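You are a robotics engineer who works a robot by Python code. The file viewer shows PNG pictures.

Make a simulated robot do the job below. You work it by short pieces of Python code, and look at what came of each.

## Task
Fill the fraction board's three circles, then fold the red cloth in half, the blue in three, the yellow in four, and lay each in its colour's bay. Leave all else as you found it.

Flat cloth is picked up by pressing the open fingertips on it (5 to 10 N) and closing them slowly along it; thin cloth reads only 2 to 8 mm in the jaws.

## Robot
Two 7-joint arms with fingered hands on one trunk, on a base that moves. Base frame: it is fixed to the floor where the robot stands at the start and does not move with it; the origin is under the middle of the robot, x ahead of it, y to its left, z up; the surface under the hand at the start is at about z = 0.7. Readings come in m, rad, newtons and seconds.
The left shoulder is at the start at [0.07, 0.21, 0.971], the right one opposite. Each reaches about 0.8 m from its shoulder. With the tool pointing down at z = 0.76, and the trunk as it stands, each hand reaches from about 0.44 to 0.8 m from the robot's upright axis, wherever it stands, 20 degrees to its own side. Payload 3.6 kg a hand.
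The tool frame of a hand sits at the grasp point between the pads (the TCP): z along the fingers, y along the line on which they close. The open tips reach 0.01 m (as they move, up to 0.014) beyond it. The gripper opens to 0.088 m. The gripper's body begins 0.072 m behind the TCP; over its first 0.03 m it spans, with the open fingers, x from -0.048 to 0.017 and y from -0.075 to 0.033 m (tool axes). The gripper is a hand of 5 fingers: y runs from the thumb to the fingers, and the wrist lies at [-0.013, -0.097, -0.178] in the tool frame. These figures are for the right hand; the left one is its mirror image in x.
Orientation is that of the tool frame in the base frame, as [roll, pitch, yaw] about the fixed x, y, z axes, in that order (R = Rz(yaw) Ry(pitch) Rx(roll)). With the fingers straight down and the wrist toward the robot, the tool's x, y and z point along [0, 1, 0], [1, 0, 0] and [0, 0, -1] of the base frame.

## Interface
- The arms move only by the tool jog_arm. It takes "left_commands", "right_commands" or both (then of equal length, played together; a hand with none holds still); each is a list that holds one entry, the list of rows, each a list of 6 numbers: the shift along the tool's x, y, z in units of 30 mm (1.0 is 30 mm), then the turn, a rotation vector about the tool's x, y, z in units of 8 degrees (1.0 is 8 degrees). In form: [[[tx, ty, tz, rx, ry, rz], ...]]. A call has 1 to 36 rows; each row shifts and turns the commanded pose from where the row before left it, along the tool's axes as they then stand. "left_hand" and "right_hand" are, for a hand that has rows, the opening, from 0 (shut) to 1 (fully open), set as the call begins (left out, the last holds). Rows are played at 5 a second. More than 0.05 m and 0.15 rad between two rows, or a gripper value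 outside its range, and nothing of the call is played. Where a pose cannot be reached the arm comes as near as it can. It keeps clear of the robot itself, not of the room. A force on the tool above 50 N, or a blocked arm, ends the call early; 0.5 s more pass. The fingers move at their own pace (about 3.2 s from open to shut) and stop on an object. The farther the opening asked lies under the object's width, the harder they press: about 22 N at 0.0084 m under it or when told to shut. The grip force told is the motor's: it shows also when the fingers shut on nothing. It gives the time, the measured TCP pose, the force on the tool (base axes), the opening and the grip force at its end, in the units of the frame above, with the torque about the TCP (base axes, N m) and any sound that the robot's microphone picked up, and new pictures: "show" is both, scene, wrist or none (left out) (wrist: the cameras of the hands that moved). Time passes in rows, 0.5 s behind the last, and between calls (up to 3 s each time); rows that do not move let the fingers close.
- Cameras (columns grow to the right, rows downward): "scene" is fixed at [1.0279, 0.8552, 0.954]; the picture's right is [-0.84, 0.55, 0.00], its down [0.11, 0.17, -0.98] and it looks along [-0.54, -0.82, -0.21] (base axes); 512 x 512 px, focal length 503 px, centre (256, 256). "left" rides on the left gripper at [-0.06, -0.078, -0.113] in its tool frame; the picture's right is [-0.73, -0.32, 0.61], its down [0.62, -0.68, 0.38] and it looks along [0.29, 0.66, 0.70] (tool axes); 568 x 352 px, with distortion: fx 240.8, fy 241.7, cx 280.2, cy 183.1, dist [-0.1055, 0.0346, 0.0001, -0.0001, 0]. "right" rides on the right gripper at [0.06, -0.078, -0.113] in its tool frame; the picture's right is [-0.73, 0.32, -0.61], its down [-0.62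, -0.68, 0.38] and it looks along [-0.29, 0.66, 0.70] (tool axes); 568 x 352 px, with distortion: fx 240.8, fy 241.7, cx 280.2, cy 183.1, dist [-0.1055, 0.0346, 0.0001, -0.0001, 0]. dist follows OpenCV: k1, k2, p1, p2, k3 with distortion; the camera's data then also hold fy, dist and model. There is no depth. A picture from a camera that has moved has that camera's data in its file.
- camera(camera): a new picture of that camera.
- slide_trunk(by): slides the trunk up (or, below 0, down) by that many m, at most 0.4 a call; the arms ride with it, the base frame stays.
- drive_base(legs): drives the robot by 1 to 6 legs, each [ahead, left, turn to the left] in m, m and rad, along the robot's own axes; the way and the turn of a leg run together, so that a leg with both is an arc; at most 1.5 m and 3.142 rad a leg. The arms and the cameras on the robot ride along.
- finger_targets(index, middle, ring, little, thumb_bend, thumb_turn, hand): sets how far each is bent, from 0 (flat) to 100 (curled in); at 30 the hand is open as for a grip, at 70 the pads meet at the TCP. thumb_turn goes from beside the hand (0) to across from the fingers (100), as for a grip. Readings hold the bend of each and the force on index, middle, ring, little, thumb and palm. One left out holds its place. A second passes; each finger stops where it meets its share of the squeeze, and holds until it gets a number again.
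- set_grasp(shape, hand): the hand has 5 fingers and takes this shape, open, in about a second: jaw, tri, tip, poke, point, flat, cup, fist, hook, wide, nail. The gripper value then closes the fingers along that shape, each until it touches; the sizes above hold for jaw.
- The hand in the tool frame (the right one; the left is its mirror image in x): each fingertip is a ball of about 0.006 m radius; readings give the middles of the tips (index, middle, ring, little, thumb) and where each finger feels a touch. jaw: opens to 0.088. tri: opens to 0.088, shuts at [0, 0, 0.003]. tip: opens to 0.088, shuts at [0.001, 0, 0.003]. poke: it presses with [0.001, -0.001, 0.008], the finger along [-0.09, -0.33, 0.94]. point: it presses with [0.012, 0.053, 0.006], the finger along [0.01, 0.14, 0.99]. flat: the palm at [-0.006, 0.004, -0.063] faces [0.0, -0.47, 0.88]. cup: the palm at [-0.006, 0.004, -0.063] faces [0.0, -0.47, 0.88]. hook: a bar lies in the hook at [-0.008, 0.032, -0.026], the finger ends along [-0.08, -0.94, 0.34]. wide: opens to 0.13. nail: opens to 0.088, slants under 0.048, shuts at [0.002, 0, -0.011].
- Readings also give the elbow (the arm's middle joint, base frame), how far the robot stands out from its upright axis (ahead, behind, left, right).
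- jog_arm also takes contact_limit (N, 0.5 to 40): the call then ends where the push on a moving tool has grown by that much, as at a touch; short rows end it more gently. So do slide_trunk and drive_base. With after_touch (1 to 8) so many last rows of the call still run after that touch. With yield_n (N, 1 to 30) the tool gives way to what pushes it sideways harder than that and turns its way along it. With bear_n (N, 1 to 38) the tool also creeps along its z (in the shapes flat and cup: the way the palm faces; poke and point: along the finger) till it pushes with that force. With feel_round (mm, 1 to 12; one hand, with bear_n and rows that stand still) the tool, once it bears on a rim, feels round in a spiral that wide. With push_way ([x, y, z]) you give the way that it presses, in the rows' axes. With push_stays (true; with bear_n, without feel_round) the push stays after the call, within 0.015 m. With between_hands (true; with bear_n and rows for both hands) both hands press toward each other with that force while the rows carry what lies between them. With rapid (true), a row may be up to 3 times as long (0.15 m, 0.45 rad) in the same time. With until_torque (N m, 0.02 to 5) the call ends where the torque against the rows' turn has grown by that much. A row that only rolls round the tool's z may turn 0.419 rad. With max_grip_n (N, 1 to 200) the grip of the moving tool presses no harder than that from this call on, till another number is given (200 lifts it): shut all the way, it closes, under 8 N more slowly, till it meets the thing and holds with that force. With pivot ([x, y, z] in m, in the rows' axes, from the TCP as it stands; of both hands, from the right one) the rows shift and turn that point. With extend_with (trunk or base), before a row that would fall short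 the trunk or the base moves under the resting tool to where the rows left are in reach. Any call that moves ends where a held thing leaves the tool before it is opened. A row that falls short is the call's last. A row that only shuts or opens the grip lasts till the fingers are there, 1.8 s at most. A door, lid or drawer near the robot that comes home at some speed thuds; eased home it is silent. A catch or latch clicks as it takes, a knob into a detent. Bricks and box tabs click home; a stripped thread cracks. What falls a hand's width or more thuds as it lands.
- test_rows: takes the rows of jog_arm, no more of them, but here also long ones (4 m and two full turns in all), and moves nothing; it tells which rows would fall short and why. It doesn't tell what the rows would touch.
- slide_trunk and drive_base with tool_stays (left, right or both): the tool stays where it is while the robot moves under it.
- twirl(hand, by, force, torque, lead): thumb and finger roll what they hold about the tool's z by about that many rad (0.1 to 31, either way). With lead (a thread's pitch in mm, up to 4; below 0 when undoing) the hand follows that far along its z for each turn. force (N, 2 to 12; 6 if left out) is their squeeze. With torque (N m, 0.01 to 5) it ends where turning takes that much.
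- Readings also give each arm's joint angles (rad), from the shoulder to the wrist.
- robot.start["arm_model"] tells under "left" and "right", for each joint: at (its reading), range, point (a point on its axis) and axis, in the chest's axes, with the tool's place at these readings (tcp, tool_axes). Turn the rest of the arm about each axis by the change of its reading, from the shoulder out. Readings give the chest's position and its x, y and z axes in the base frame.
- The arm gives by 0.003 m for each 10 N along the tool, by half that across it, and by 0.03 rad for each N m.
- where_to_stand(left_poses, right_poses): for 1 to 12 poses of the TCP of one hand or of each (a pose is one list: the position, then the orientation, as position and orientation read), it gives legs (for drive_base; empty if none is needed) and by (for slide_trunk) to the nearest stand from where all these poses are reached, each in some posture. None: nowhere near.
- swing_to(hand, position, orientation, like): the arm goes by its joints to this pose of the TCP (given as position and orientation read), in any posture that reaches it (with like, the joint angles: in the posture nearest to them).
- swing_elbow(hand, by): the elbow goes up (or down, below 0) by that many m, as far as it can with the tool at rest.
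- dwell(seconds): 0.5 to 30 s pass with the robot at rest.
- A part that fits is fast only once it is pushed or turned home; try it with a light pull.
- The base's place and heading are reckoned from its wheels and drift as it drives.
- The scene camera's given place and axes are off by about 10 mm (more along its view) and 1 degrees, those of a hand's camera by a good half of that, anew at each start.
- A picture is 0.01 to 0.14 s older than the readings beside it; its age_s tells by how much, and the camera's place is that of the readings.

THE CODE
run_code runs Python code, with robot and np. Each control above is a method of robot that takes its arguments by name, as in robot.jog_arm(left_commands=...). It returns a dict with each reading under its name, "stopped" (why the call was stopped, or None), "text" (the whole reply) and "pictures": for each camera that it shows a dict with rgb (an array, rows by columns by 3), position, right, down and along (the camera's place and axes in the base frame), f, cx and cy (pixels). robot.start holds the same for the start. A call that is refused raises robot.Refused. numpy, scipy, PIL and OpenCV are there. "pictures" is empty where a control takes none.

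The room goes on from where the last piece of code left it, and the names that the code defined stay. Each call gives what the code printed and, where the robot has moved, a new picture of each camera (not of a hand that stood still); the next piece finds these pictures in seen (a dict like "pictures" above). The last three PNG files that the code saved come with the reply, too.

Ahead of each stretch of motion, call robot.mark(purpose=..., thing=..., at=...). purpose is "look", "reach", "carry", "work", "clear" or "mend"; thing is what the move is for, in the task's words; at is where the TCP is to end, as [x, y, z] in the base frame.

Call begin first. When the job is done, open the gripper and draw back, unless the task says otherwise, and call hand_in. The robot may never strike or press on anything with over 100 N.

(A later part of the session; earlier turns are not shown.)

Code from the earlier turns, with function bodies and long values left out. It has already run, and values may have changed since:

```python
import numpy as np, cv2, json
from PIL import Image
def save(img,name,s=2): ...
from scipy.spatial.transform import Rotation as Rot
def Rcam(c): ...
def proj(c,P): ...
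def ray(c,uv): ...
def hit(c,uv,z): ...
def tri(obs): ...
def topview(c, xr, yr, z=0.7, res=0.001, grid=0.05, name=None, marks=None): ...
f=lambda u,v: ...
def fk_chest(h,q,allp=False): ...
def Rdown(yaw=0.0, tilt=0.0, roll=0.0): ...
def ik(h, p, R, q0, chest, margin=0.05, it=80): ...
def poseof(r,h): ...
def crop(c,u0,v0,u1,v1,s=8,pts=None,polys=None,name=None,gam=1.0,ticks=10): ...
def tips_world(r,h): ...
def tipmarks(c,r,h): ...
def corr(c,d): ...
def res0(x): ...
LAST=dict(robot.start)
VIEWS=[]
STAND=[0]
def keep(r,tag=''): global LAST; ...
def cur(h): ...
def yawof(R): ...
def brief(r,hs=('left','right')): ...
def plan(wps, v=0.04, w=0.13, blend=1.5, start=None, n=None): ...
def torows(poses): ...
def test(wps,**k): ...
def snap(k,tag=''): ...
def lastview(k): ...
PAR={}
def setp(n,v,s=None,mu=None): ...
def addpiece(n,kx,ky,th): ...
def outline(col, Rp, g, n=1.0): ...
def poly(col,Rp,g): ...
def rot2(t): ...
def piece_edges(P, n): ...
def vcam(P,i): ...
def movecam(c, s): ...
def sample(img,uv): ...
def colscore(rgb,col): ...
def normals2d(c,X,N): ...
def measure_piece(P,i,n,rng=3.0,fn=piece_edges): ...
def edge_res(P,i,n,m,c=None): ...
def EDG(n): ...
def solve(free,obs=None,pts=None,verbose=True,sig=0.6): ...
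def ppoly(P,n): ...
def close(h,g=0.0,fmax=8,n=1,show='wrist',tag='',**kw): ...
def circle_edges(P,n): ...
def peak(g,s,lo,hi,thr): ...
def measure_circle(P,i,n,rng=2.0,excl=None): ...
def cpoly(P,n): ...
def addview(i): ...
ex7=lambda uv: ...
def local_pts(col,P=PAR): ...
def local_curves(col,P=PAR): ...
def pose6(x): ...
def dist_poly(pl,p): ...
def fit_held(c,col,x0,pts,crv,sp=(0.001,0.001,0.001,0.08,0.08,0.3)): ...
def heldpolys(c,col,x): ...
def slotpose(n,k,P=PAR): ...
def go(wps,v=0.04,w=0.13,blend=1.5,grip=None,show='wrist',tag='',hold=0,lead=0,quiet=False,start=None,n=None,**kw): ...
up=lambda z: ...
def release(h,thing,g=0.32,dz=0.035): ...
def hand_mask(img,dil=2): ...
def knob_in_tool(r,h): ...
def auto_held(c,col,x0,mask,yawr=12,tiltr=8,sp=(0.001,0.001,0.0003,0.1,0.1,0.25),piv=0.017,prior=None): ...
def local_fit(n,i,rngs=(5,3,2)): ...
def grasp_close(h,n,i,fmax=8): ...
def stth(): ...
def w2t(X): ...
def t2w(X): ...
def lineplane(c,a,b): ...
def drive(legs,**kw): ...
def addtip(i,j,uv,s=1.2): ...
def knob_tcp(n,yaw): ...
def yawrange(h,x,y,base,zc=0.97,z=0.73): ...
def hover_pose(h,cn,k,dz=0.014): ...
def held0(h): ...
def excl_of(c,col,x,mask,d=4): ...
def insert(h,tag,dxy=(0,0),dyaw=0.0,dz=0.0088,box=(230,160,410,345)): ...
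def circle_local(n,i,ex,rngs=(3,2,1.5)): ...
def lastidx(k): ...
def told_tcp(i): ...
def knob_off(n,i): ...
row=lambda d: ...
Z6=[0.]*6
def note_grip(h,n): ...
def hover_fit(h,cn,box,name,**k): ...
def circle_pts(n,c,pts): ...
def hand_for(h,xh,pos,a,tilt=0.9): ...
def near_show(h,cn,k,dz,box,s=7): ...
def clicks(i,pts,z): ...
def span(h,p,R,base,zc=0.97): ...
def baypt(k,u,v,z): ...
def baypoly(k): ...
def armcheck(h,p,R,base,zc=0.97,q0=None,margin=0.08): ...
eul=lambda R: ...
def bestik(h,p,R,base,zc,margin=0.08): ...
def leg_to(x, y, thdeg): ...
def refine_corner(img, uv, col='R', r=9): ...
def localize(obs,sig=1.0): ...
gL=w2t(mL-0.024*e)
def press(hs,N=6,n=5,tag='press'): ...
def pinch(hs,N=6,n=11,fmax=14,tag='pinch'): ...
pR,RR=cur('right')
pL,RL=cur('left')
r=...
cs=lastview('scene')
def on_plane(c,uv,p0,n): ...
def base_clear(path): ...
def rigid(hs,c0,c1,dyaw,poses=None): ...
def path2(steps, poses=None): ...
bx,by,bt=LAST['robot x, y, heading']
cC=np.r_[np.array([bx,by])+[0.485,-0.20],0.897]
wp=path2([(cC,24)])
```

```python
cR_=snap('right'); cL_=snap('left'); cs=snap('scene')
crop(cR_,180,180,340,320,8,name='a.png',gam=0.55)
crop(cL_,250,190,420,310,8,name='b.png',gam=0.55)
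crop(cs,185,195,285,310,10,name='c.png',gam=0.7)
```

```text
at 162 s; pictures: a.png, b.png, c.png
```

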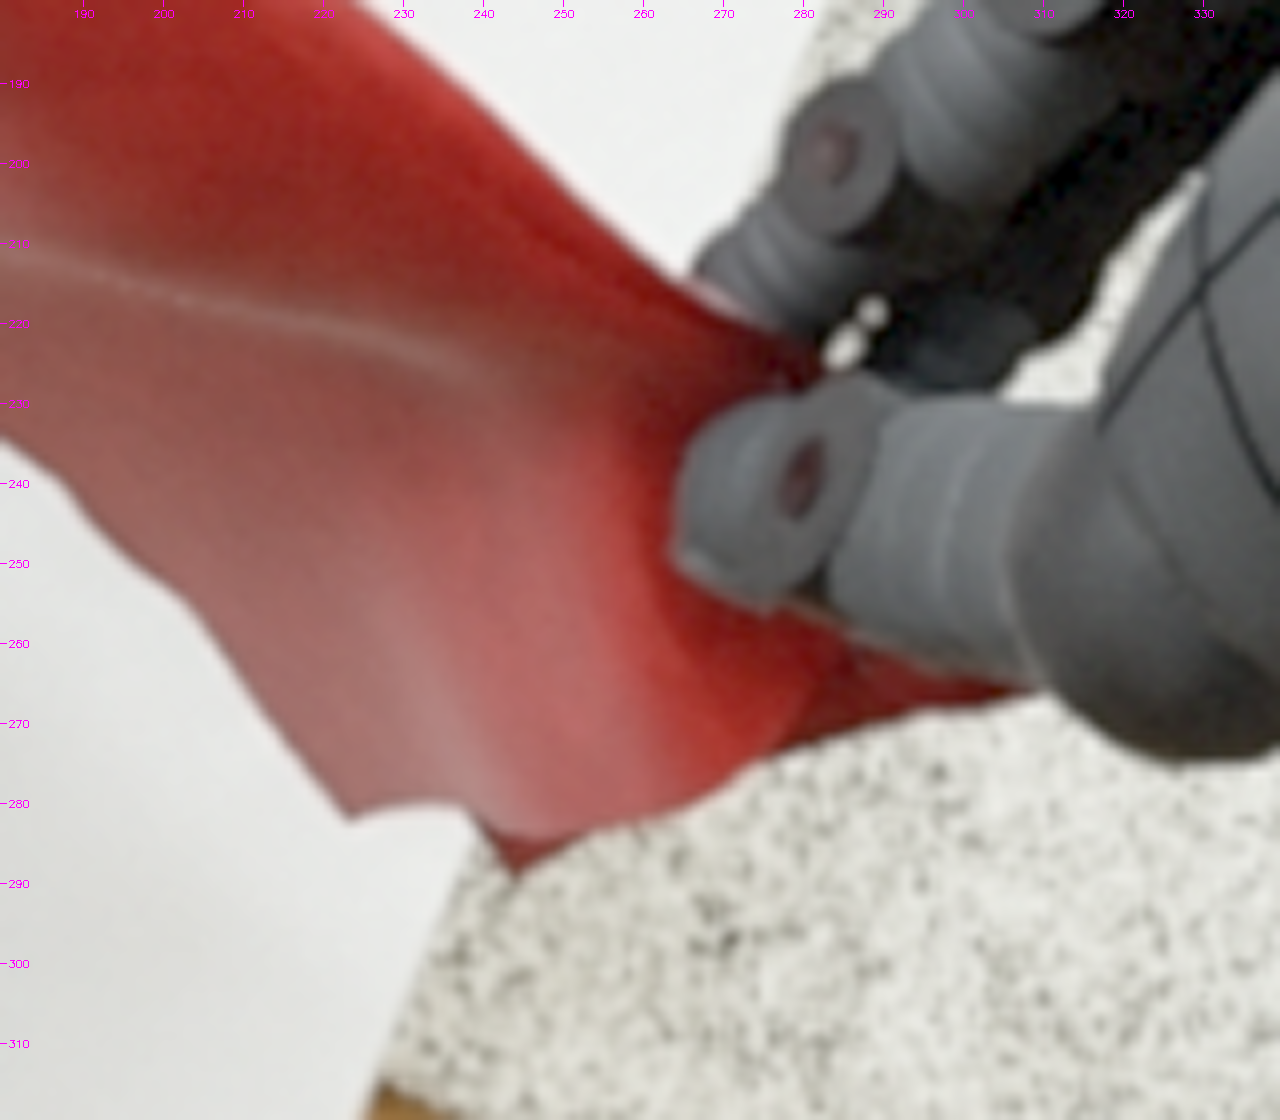

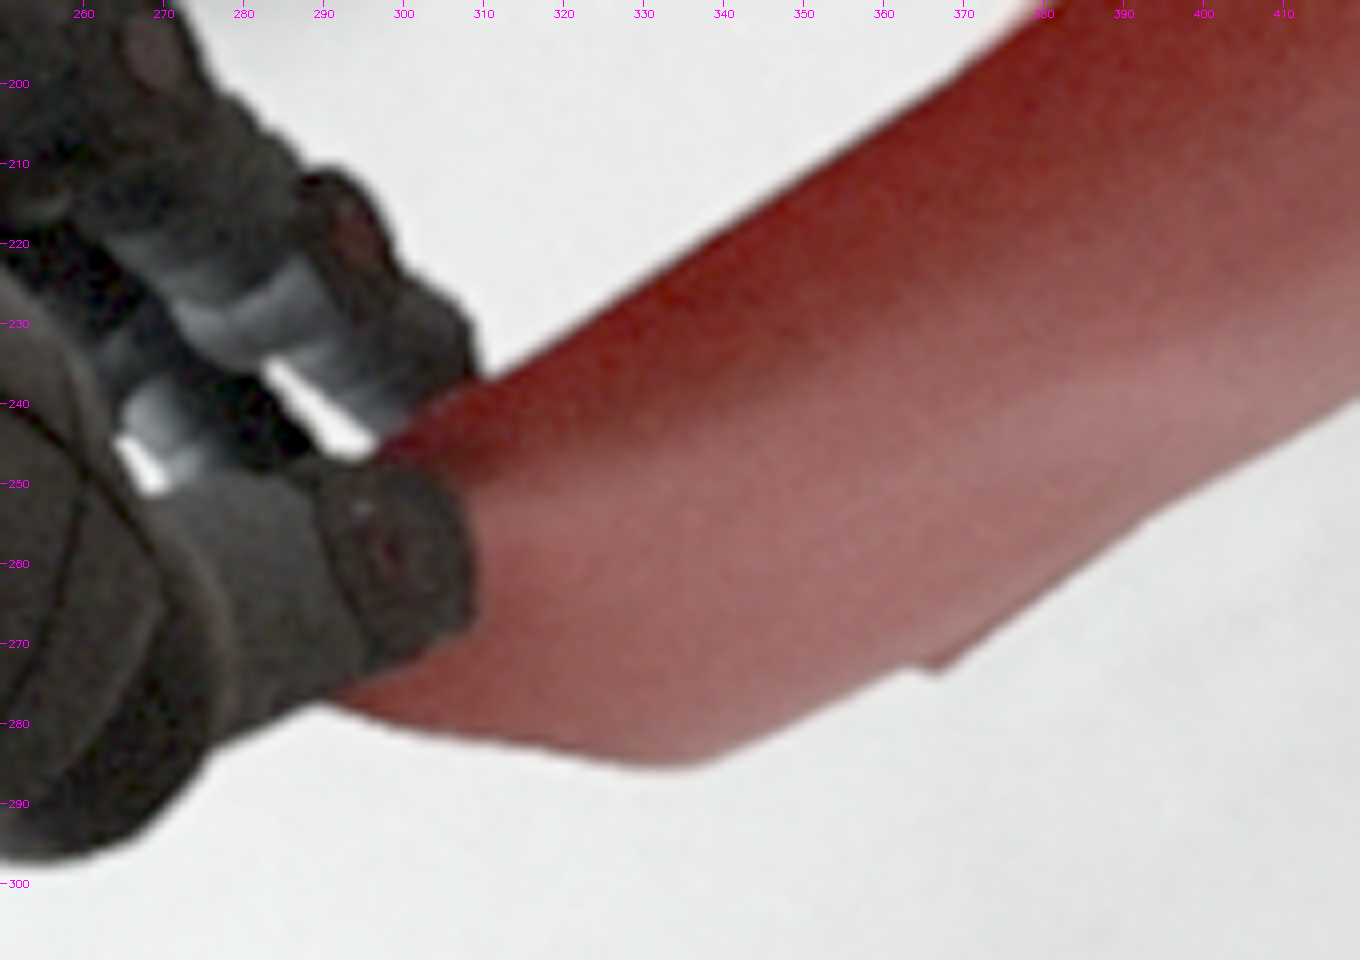

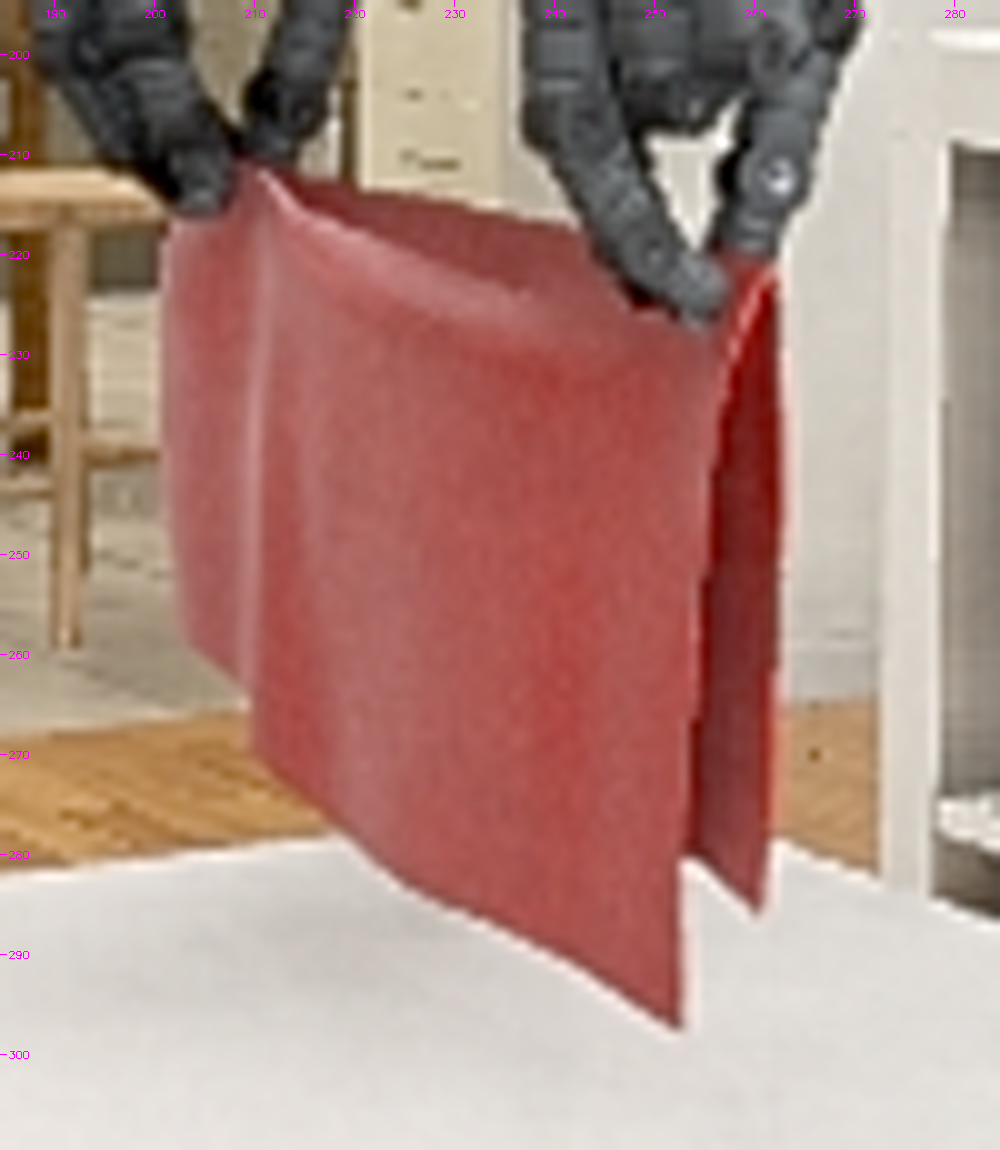

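```python
iR,iL,iS=lastidx('right'),lastidx('left'),lastidx('scene'); cR_,cL_,cs=vcam(PAR,iR),vcam(PAR,iL),vcam(PAR,iS)
print('right front',tri([(cs,(203.3,259.3)),(cR_,(244,289.7))]))
print('right front alt',tri([(cs,(203.3,259.3)),(cR_,(223.3,282.5))]))
print('left front',tri([(cs,(252.8,297.8)),(cL_,(366.5,274))]))
print('left back alt',tri([(cs,(260.5,286)),(cL_,(366.5,274))]))
for z in (0.72,0.73,0.74,0.75,0.76): print(z,hit(cR_,(223.3,282.5),z),hit(cR_,(244,289.7),z),hit(cL_,(366.5,274),z))
print(t2w(tips_world(LAST,'right'))[[0,1,4]],t2w(tips_world(LAST,'left'))[[0,1,4]])
ip=[i for i,v in enumerate(VIEWS) if v['tag']=='pinch']
ims=[topview(vcam(PAR,i),(0.42,0.72),(-0.14,0.18),z=0.702,res=0.0006,grid=0.02) for i in ip]
Image.fromarray(np.hstack(ims)).save('a.png')
```

```text
right front (array([ 0.5446, -0.119 ,  0.7521]), [array([-1. , -0.5]), array([-2.4,  1.5])])
right front alt (array([ 0.547 , -0.1016,  0.7523]), [array([1.7, 0.8]), array([ 3.9, -2.4])])
left front (array([0.5704, 0.1245, 0.7243]), [array([0.1, 0. ]), array([-0. , -0.2])])
left back alt (array([0.5599, 0.1227, 0.7446]), [array([-3. , -0.4]), array([0.2, 6.1])])
0.72 [ 0.553  -0.1114  0.72  ] [ 0.5567 -0.1363  0.72  ] [0.5715 0.1256 0.72  ]
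0.73 [ 0.55   -0.1076  0.73  ] [ 0.5536 -0.1314  0.73  ] [0.5686 0.1232 0.73  ]
0.74 [ 0.5471 -0.1038  0.74  ] [ 0.5505 -0.1266  0.74  ] [0.5657 0.1209 0.74  ]
0.75 [ 0.5442 -0.1     0.75  ] [ 0.5475 -0.1217  0.75  ] [0.5628 0.1185 0.75  ]
0.76 [ 0.5413 -0.0962  0.76  ] [ 0.5444 -0.1169  0.76  ] [0.5599 0.1161 0.76  ]
[[ 0.5581 -0.0733  0.855 ]
 [ 0.5569 -0.0867  0.855 ]
 [ 0.5451 -0.0783  0.8539]] [[0.5709 0.1134 0.8571]
 [0.5718 0.1293 0.8562]
 [0.561  0.1214 0.8559]]
at 162 s; pictures: a.png
```

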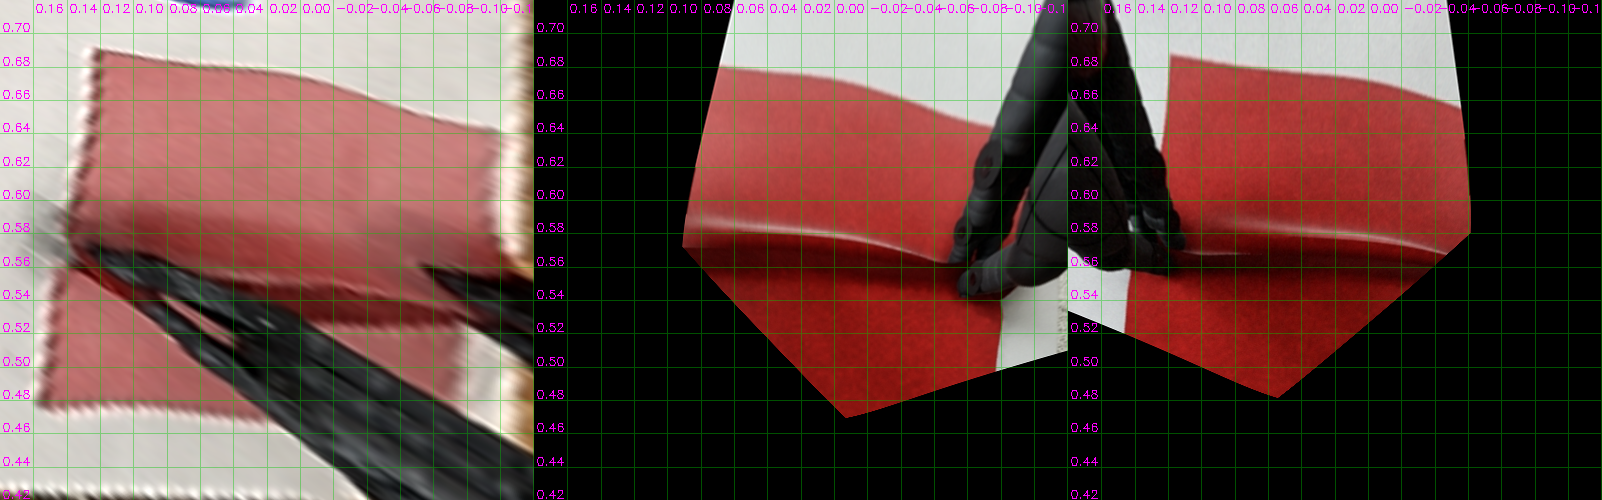

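```python
robot.mark(purpose='carry',thing='folded red cloth',at=[0.66,0.963,0.73])
wp=path2([(cC,24)])
r=go(wp,v=0.03,blend=2.0,tag='redCarry',show=None)
def legs_via(pts):
    bx,by,bt=LAST['robot x, y, heading']; out=[]
    for x,y,thd in pts:
        s=PAR['st%d'%STAND[0]]; q=w2t([x,y,0])[:2]; th=np.radians(thd)-s[2]; dth=th-bt
        d=rot2(-bt-dth/2)@(q-[bx,by])/np.sinc(dth/2/np.pi); out.append([float(d[0]),float(d[1]),float(dth)]); bx,by,bt=q[0],q[1],th
    return out
lg=legs_via([(0.10,0.24,14),(0.32,0.48,56)]); print(lg)
r=drive(lg); print(r['left_elbow'],r['right_elbow'])
```

```text
t=165.6 stopped=None
 left p=[ 0.4979 -0.0668  0.8989] yaw=20.8 zax=[ 0.026  0.008 -1.   ] F=[ 0.5  0.6 -0.1] w=0.0000 gf=13.8 ff=[0.0, 0.1, 0.0, 0.0, 0.0, 0.0]
 right p=[ 0.5687 -0.2553  0.8951] yaw=20.6 zax=[ 0.025  0.013 -1.   ] F=[-0.1  0.6 -0.9] w=0.0000 gf=14.2 ff=[0.0, 0.1, 0.0, 0.0, 0.0, 0.1]
  | left joints allow a turn about the tool's z of: [2.793, -0.175]
  | right joints allow a turn about the tool's z of: [1.571, -1.222]
[[0.07434098060521263, 0.19551088434829886, 0.24373346567297777], [0.3251018898711127, 0.0720111651505197, 0.7330382858376183]]
t=169.6 stopped=None
 left p=[0.6542 0.7887 0.898 ] yaw=76.7 zax=[ 0.008  0.023 -1.   ] F=[ 0.3  0.8 -0.2] w=0.0000 gf=14.1 ff=[0.0, 0.0, 0.0, 0.1, 0.0, 0.0]
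 right p=[0.8501 0.7414 0.8954] yaw=77.0 zax=[ 0.004  0.024 -1.   ] F=[-0.5 -0.1 -0.4] w=0.0000 gf=13.9 ff=[0.0, 0.0, 0.0, 0.0, 0.1, 0.0]
[0.3187, 0.4751, 0.974] stands out [0.56, 0.27, 0.27, 0.56]
[0.361, 0.801, 1.169] [0.823, 0.348, 1.034]
at 170 s; pictures: scene, right, left
```

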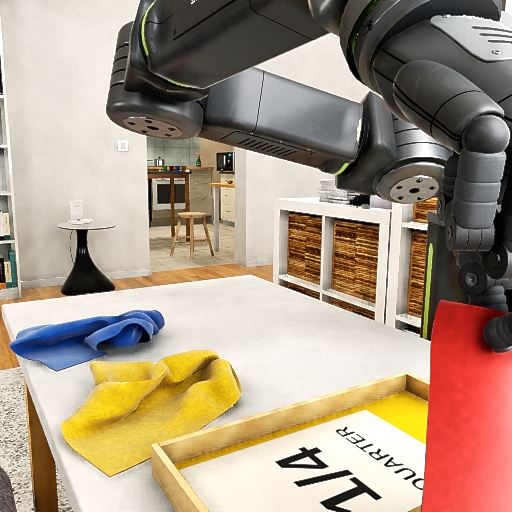

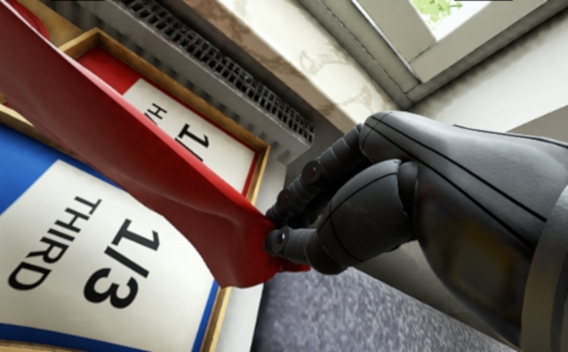

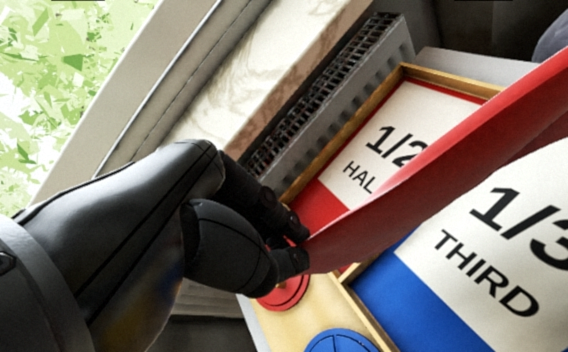

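```python
snap('right'); snap('left'); iR,iL=lastidx('right'),lastidx('left')
def trayov(i,box,s,name,ks='YBR'):
    c=vcam(PAR,i); pl=[]
    for k in ks:
        b=baypoly(k); q=np.vstack([b[j]+(b[(j+1)%4]-b[j])*t for j in range(4) for t in np.linspace(0,1,8)]); pl.append(proj(c,q))
    return crop(c,*box,s,polys=pl+[proj(c,q) for n in('CR','CB') for q in cpoly(PAR,n)[:1]],name=name,gam=0.8,ticks=10 if s>=4 else 20)
trayov(iR,(0,0,300,352),4,'a.png'); trayov(iL,(240,30,540,352),4,'b.png')
```

```text
at 172 s; pictures: a.png, b.png
```

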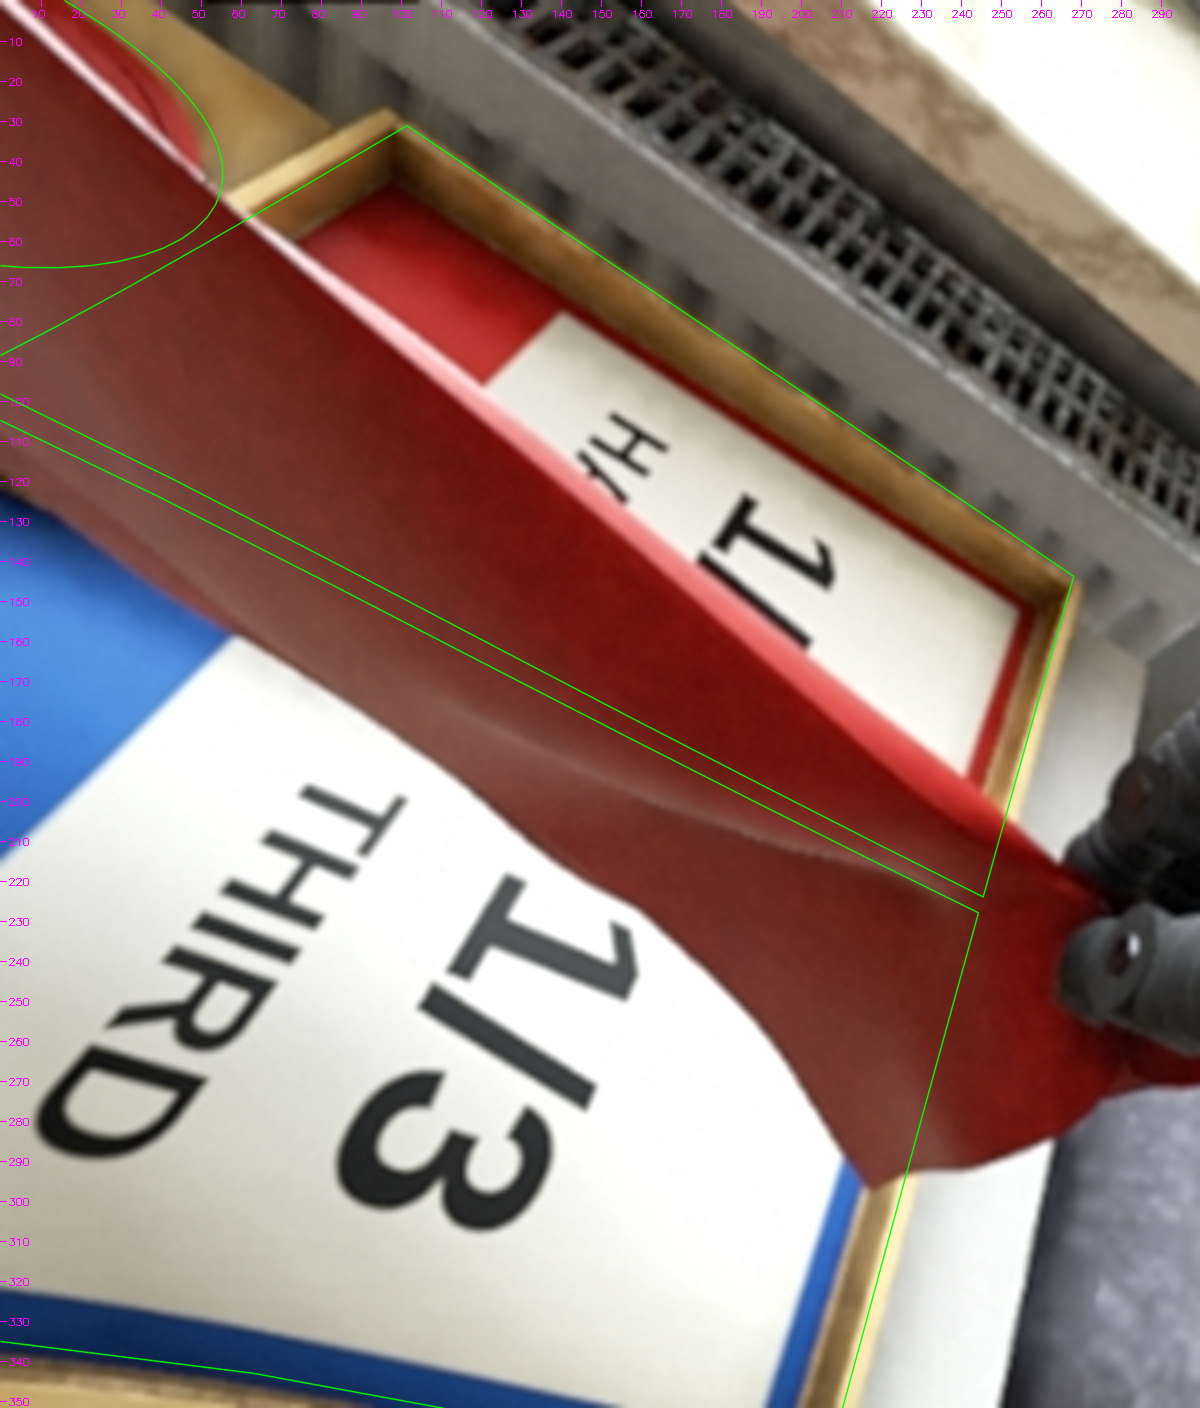

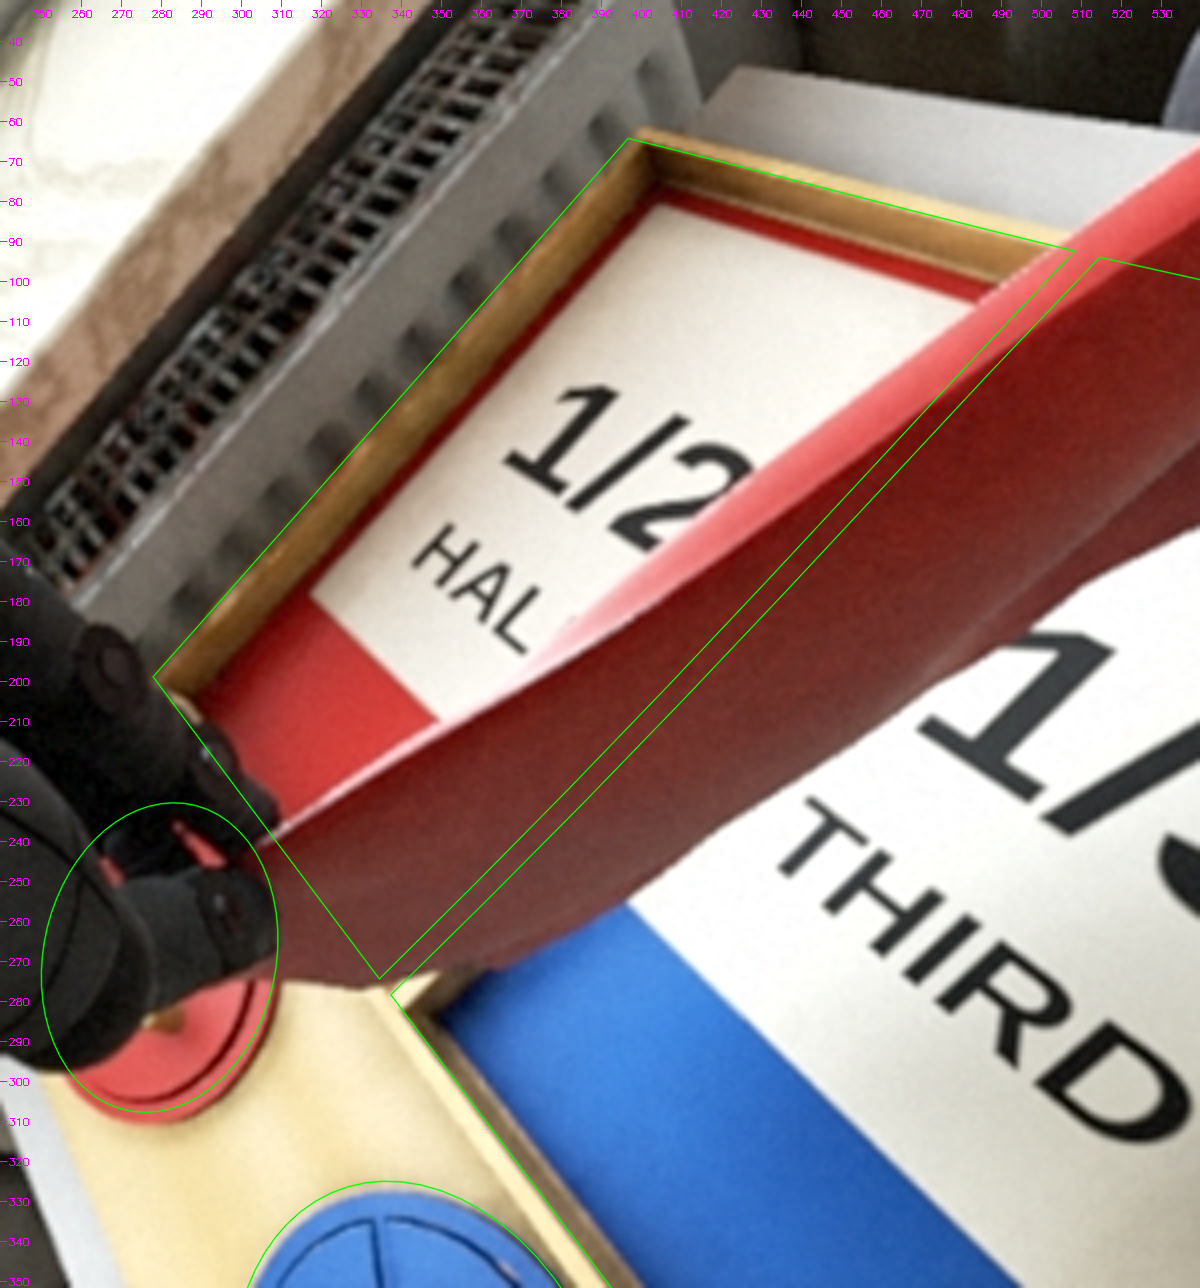

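```python
bR,bB=baypoly('R'),baypoly('B')
localize([(iR,bR[3],np.array([97.5,31.5])),(iR,bR[0],np.array([266,146.])),(iL,bR[0],np.array([400,64.5])),(iL,bB[3],np.array([340.5,282.5]))])
def pair(mid,yaw,tilt,sep,dz=0.0):
    # world mid point and yaw -> told poses of both hands
    yw=yaw-np.degrees(stth()); R=Rdown(yw,tilt); e=Rdown(yw)[:,0]; m=w2t(mid)
    return {'left':(m+e*sep/2+up(dz/2),R),'right':(m-e*sep/2-up(dz/2),R)}
def pairs(lst):
    wp={'left':[],'right':[]}
    for a in lst:
        q=pair(*a)
        for h in q: wp[h].append(q[h])
    return wp
sep=np.linalg.norm(cur('left')[0]-cur('right')[0]); print(sep,t2w((cur('left')[0]+cur('right')[0])/2))
SW=[([0.756,0.785,0.846],82,1.5,sep),([0.758,0.855,0.795],85,4,sep),([0.759,0.915,0.756],85,8,sep),([0.76,0.955,0.728],85,10,sep)]
test(pairs(SW),v=0.02)
r=go(pairs(SW[:3]),v=0.018,tag='redSweep1'); print(r['left_elbow'])
```

```text
st4 [0.0021 0.0058 0.0026] res [ 0.2  0.9  0.9 -0.1 -0.4  0.7 -0.4  0.4  0.   0.3 -0. ]
0.20154617336977645 [0.7536 0.7713 0.8967]
15 rows: every row is in reach
left fingertips at the last pose, as now bent (base frame): [[0.665, 0.955, 0.726], [0.651, 0.958, 0.726], [0.636, 0.946, 0.782], [0.626, 0.945, 0.786], [0.658, 0.946, 0.724]]
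right fingertips at the last pose, as now bent (base frame): [[0.852, 0.936, 0.727], [0.866, 0.935, 0.726], [0.879, 0.924, 0.782], [0.889, 0.922, 0.787], [0.857, 0.924, 0.724]]
t=175.3 stopped=None
 left p=[0.6574 0.9173 0.7566] yaw=84.9 zax=[ 0.008  0.141 -0.99 ] F=[0.7 0.8 0.5] w=0.0000 gf=14.2 ff=[0.1, 0.0, 0.1, 0.0, 0.0, 0.1]
 right p=[0.8584 0.8989 0.756 ] yaw=84.9 zax=[ 0.012  0.137 -0.991] F=[-0.9  0.4 -0.5] w=0.0000 gf=14.0 ff=[0.0, 0.0, 0.0, 0.0, 0.0, 0.1]
  | left joints allow a turn about the tool's z of: [1.396, -0.524]
  | right joints allow a turn about the tool's z of: [0.0, 0.0]
[0.381, 0.87, 1.052]
at 175 s; pictures: scene, right, left
```

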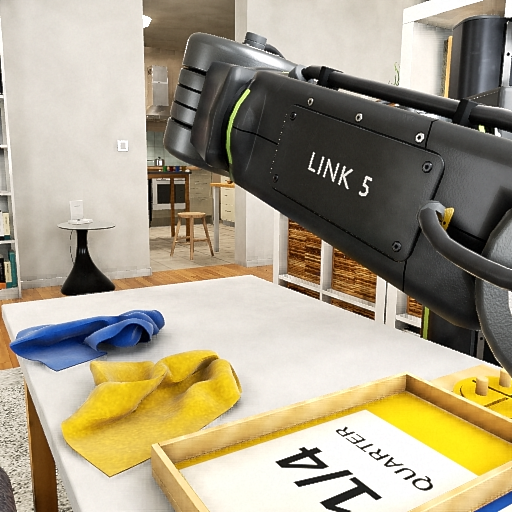

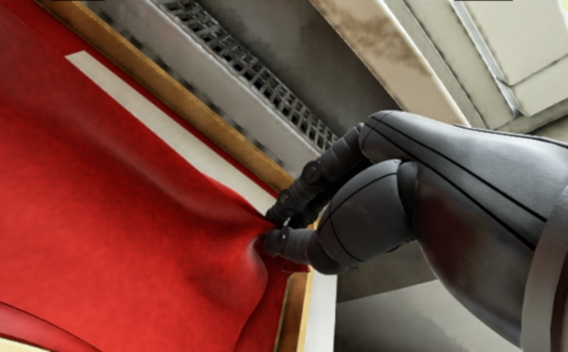

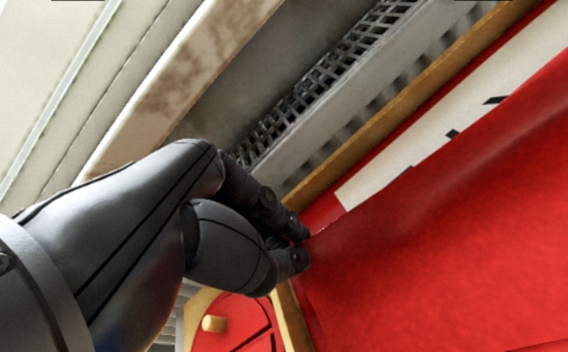

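```python
print(SW)
print(cur('left')[0],cur('right')[0])
```

```text
[([0.756, 0.785, 0.846], 82, 1.5, np.float64(0.20154617336977645)), ([0.758, 0.855, 0.795], 85, 4, np.float64(0.20154617336977645)), ([0.759, 0.915, 0.756], 85, 8, np.float64(0.20154617336977645)), ([0.76, 0.955, 0.728], 85, 10, np.float64(0.20154617336977645))]
[0.6574 0.9173 0.7566] [0.8584 0.8989 0.756 ]
at 175 s; pictures: none, as the robot has not moved
```

```python
for k in ['scene','left','right']: snap(k)
trayov(lastidx('scene'),(100,250,512,512),2,'a.png')
trayov(lastidx('left'),(0,0,568,352),2,'b.png')
trayov(lastidx('right'),(0,0,568,352),2,'c.png')
print(baypoly('R')); print(t2w(cur('left')[0]),t2w(cur('right')[0]))
print(LAST['text'])
```

```text
[[0.9073 0.9762 0.7295]
 [0.9026 0.8173 0.7295]
 [0.6167 0.8258 0.7295]
 [0.6214 0.9847 0.7295]]
[0.6585 0.9233 0.7566] [0.8595 0.9054 0.756 ]
t: 175.3
left_position: [0.6574, 0.9173, 0.7566]
left_orientation: [3.0, -0.005, 3.052]
left_ft_force: [0.7, 0.8, 0.5]
left_wrist_torque: [-0.16, 0.05, 0.03]
left_width: 0.0
left_gripper_force: 14.2
left_shape: tri
left_bend: [71.0, 72.0, 100.0, 100.0, 66.0, 100.0]
left_finger forces: [0.1, 0.0, 0.1, 0.0, 0.0, 0.1]
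left_fingertips: [[-0.0066, -0.0025, 0.0014], [0.0086, -0.0009, 0.0028], [0.0211, -0.0037, -0.0551], [0.0312, -0.0056, -0.0585], [0.0002, -0.0113, 0.0028]]
left_joint angles: [1.897, -0.058, -2.114, 1.508, 1.227, -1.414, 2.131]
left_elbow: [0.381, 0.87, 1.052]
right_position: [0.8584, 0.8989, 0.756]
right_orientation: [3.004, 0.0, 3.053]
right_ft_force: [-0.9, 0.4, -0.5]
right_wrist_torque: [-0.01, -0.09, -0.04]
right_width: 0.0
right_gripper_force: 14.0
right_shape: tri
right_bend: [72.0, 73.0, 100.0, 100.0, 60.0, 100.0]
right_finger forces: [0.0, 0.0, 0.0, 0.0, 0.0, 0.1]
right_fingertips: [[0.0064, -0.0039, 0.0014], [-0.0071, -0.0044, 0.0014], [-0.021, -0.0036, -0.0548], [-0.0313, -0.0039, -0.0604], [0.0007, -0.0167, 0.0022]]
right_joint angles: [1.747, 0.794, -2.004, 1.431, 1.623, -0.508, 0.159]
right_elbow: [0.826, 0.495, 0.998]
left joints allow a turn about the tool's z of: [1.396, -0.524]
right joints allow a turn about the tool's z of: [0.0, 0.0]
trunk travel left (down, up): [-0.505, 0.435]
robot x, y, heading: [0.3187, 0.4751, 0.974]
stands out: [0.69, 0.27, 0.27, 0.49]
chest position: [0.3193, 0.477, 0.9683]
chest axes: [[0.5604, 0.8282, -0.0034], [-0.8282, 0.5604, 0.0013], [0.003, 0.0021, 1.0]]
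at 176 s; pictures: a.png, b.png, c.png
```

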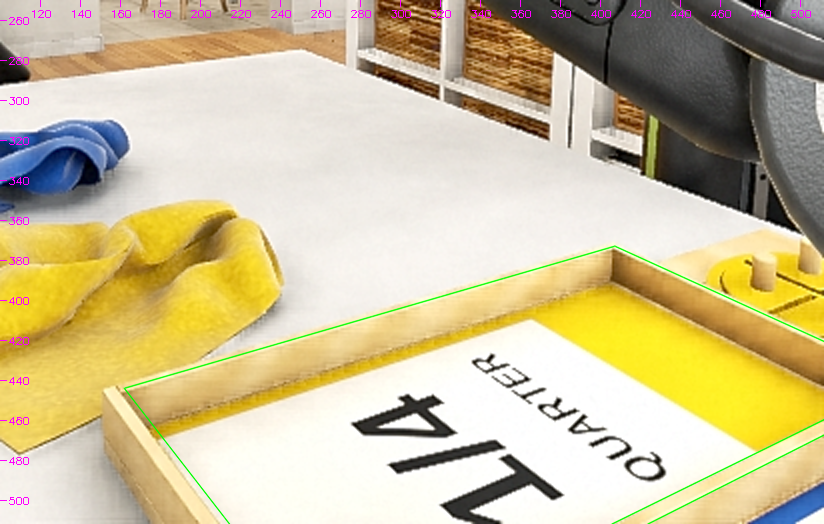

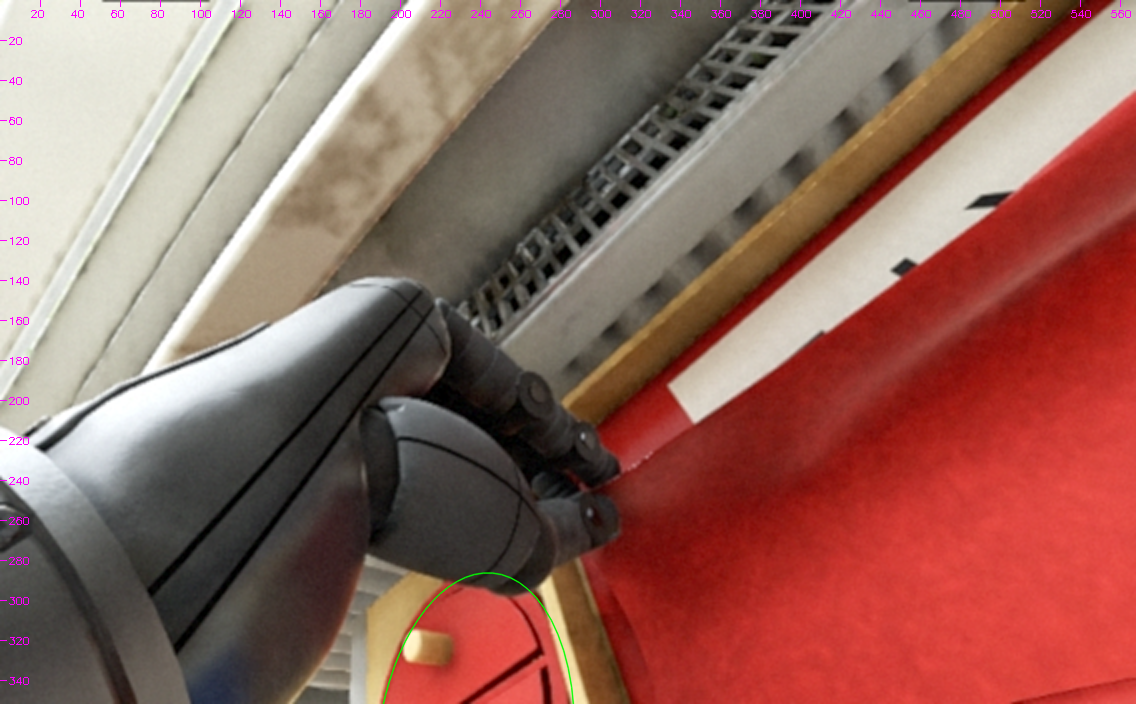

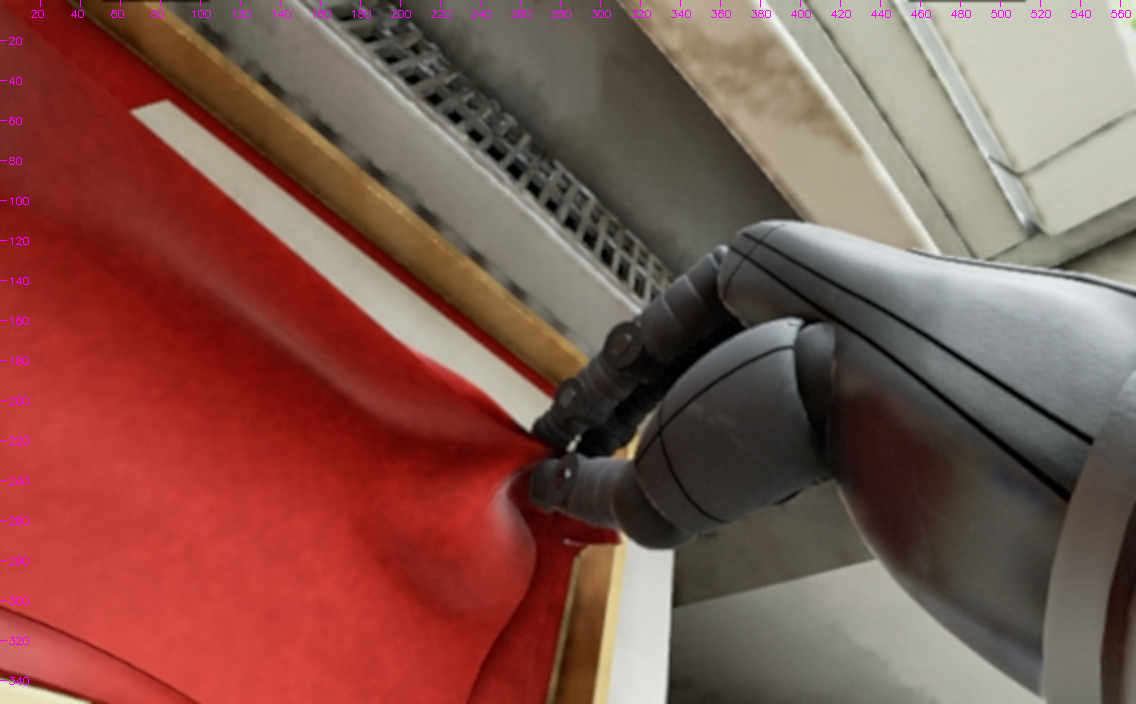

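```python
ims=[]
for k in ['left','right']:
    c=vcam(PAR,lastidx(k))
    ims.append(topview(c,(0.58,0.95),(0.76,1.02),z=0.714,res=0.0005,marks=[baypoly('R'),baypoly('B')]))
Image.fromarray(np.hstack(ims)).save('a.png')
```

```text
at 176 s; pictures: a.png
```

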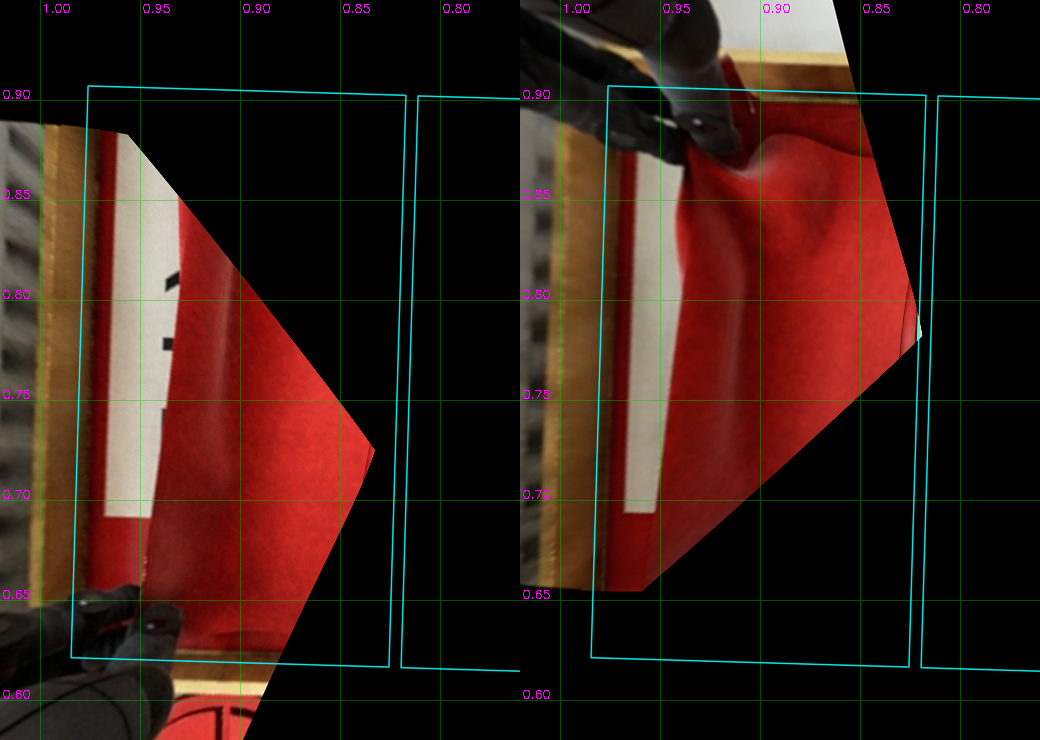

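```python
sep=SW[0][3]
wp=pairs([([0.762,0.962,0.727],85,10,sep)])
r=test(wp,v=0.012)
if 'short' not in r['text'] or 'no row' in r['text'].lower():
    robot.mark(purpose='carry',thing='red cloth',at=list(wp['right'][-1][0]))
    r=go(wp,v=0.012,show='both',tag='red laid')
    ims=[]
    for k in ['left','right']:
        c=vcam(PAR,lastidx(k))
        ims.append(topview(c,(0.58,0.95),(0.76,1.02),z=0.714,res=0.0005,marks=[baypoly('R'),baypoly('B')]))
    Image.fromarray(np.hstack(ims)).save('a.png')
```

```text
7 rows: every row is in reach
left fingertips at the last pose, as now bent (base frame): [[0.668, 0.963, 0.725], [0.653, 0.965, 0.724], [0.638, 0.953, 0.78], [0.628, 0.953, 0.784], [0.66, 0.954, 0.722]]
right fingertips at the last pose, as now bent (base frame): [[0.854, 0.944, 0.726], [0.868, 0.943, 0.725], [0.881, 0.931, 0.781], [0.891, 0.93, 0.786], [0.859, 0.932, 0.723]]
t=177.9 stopped=None
 left p=[0.6605 0.9641 0.7276] yaw=84.9 zax=[ 0.02   0.171 -0.985] F=[ 0.4 -1.1  1.7] w=0.0000 gf=13.7 ff=[0.0, 1.8, 0.0, 0.0, 0.1, 0.1]
 right p=[0.8618 0.9465 0.728 ] yaw=84.7 zax=[ 0.018  0.175 -0.984] F=[-1.3 -0.2 -0.8] w=0.0000 gf=14.0 ff=[0.0, 0.0, 0.0, 0.0, 0.0, 0.0]
  | left joints allow a turn about the tool's z of: [1.222, -0.698]
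  | right joints allow a turn about the tool's z of: [0.0, 0.0]
at 178 s; pictures: scene, right, left, a.png
```

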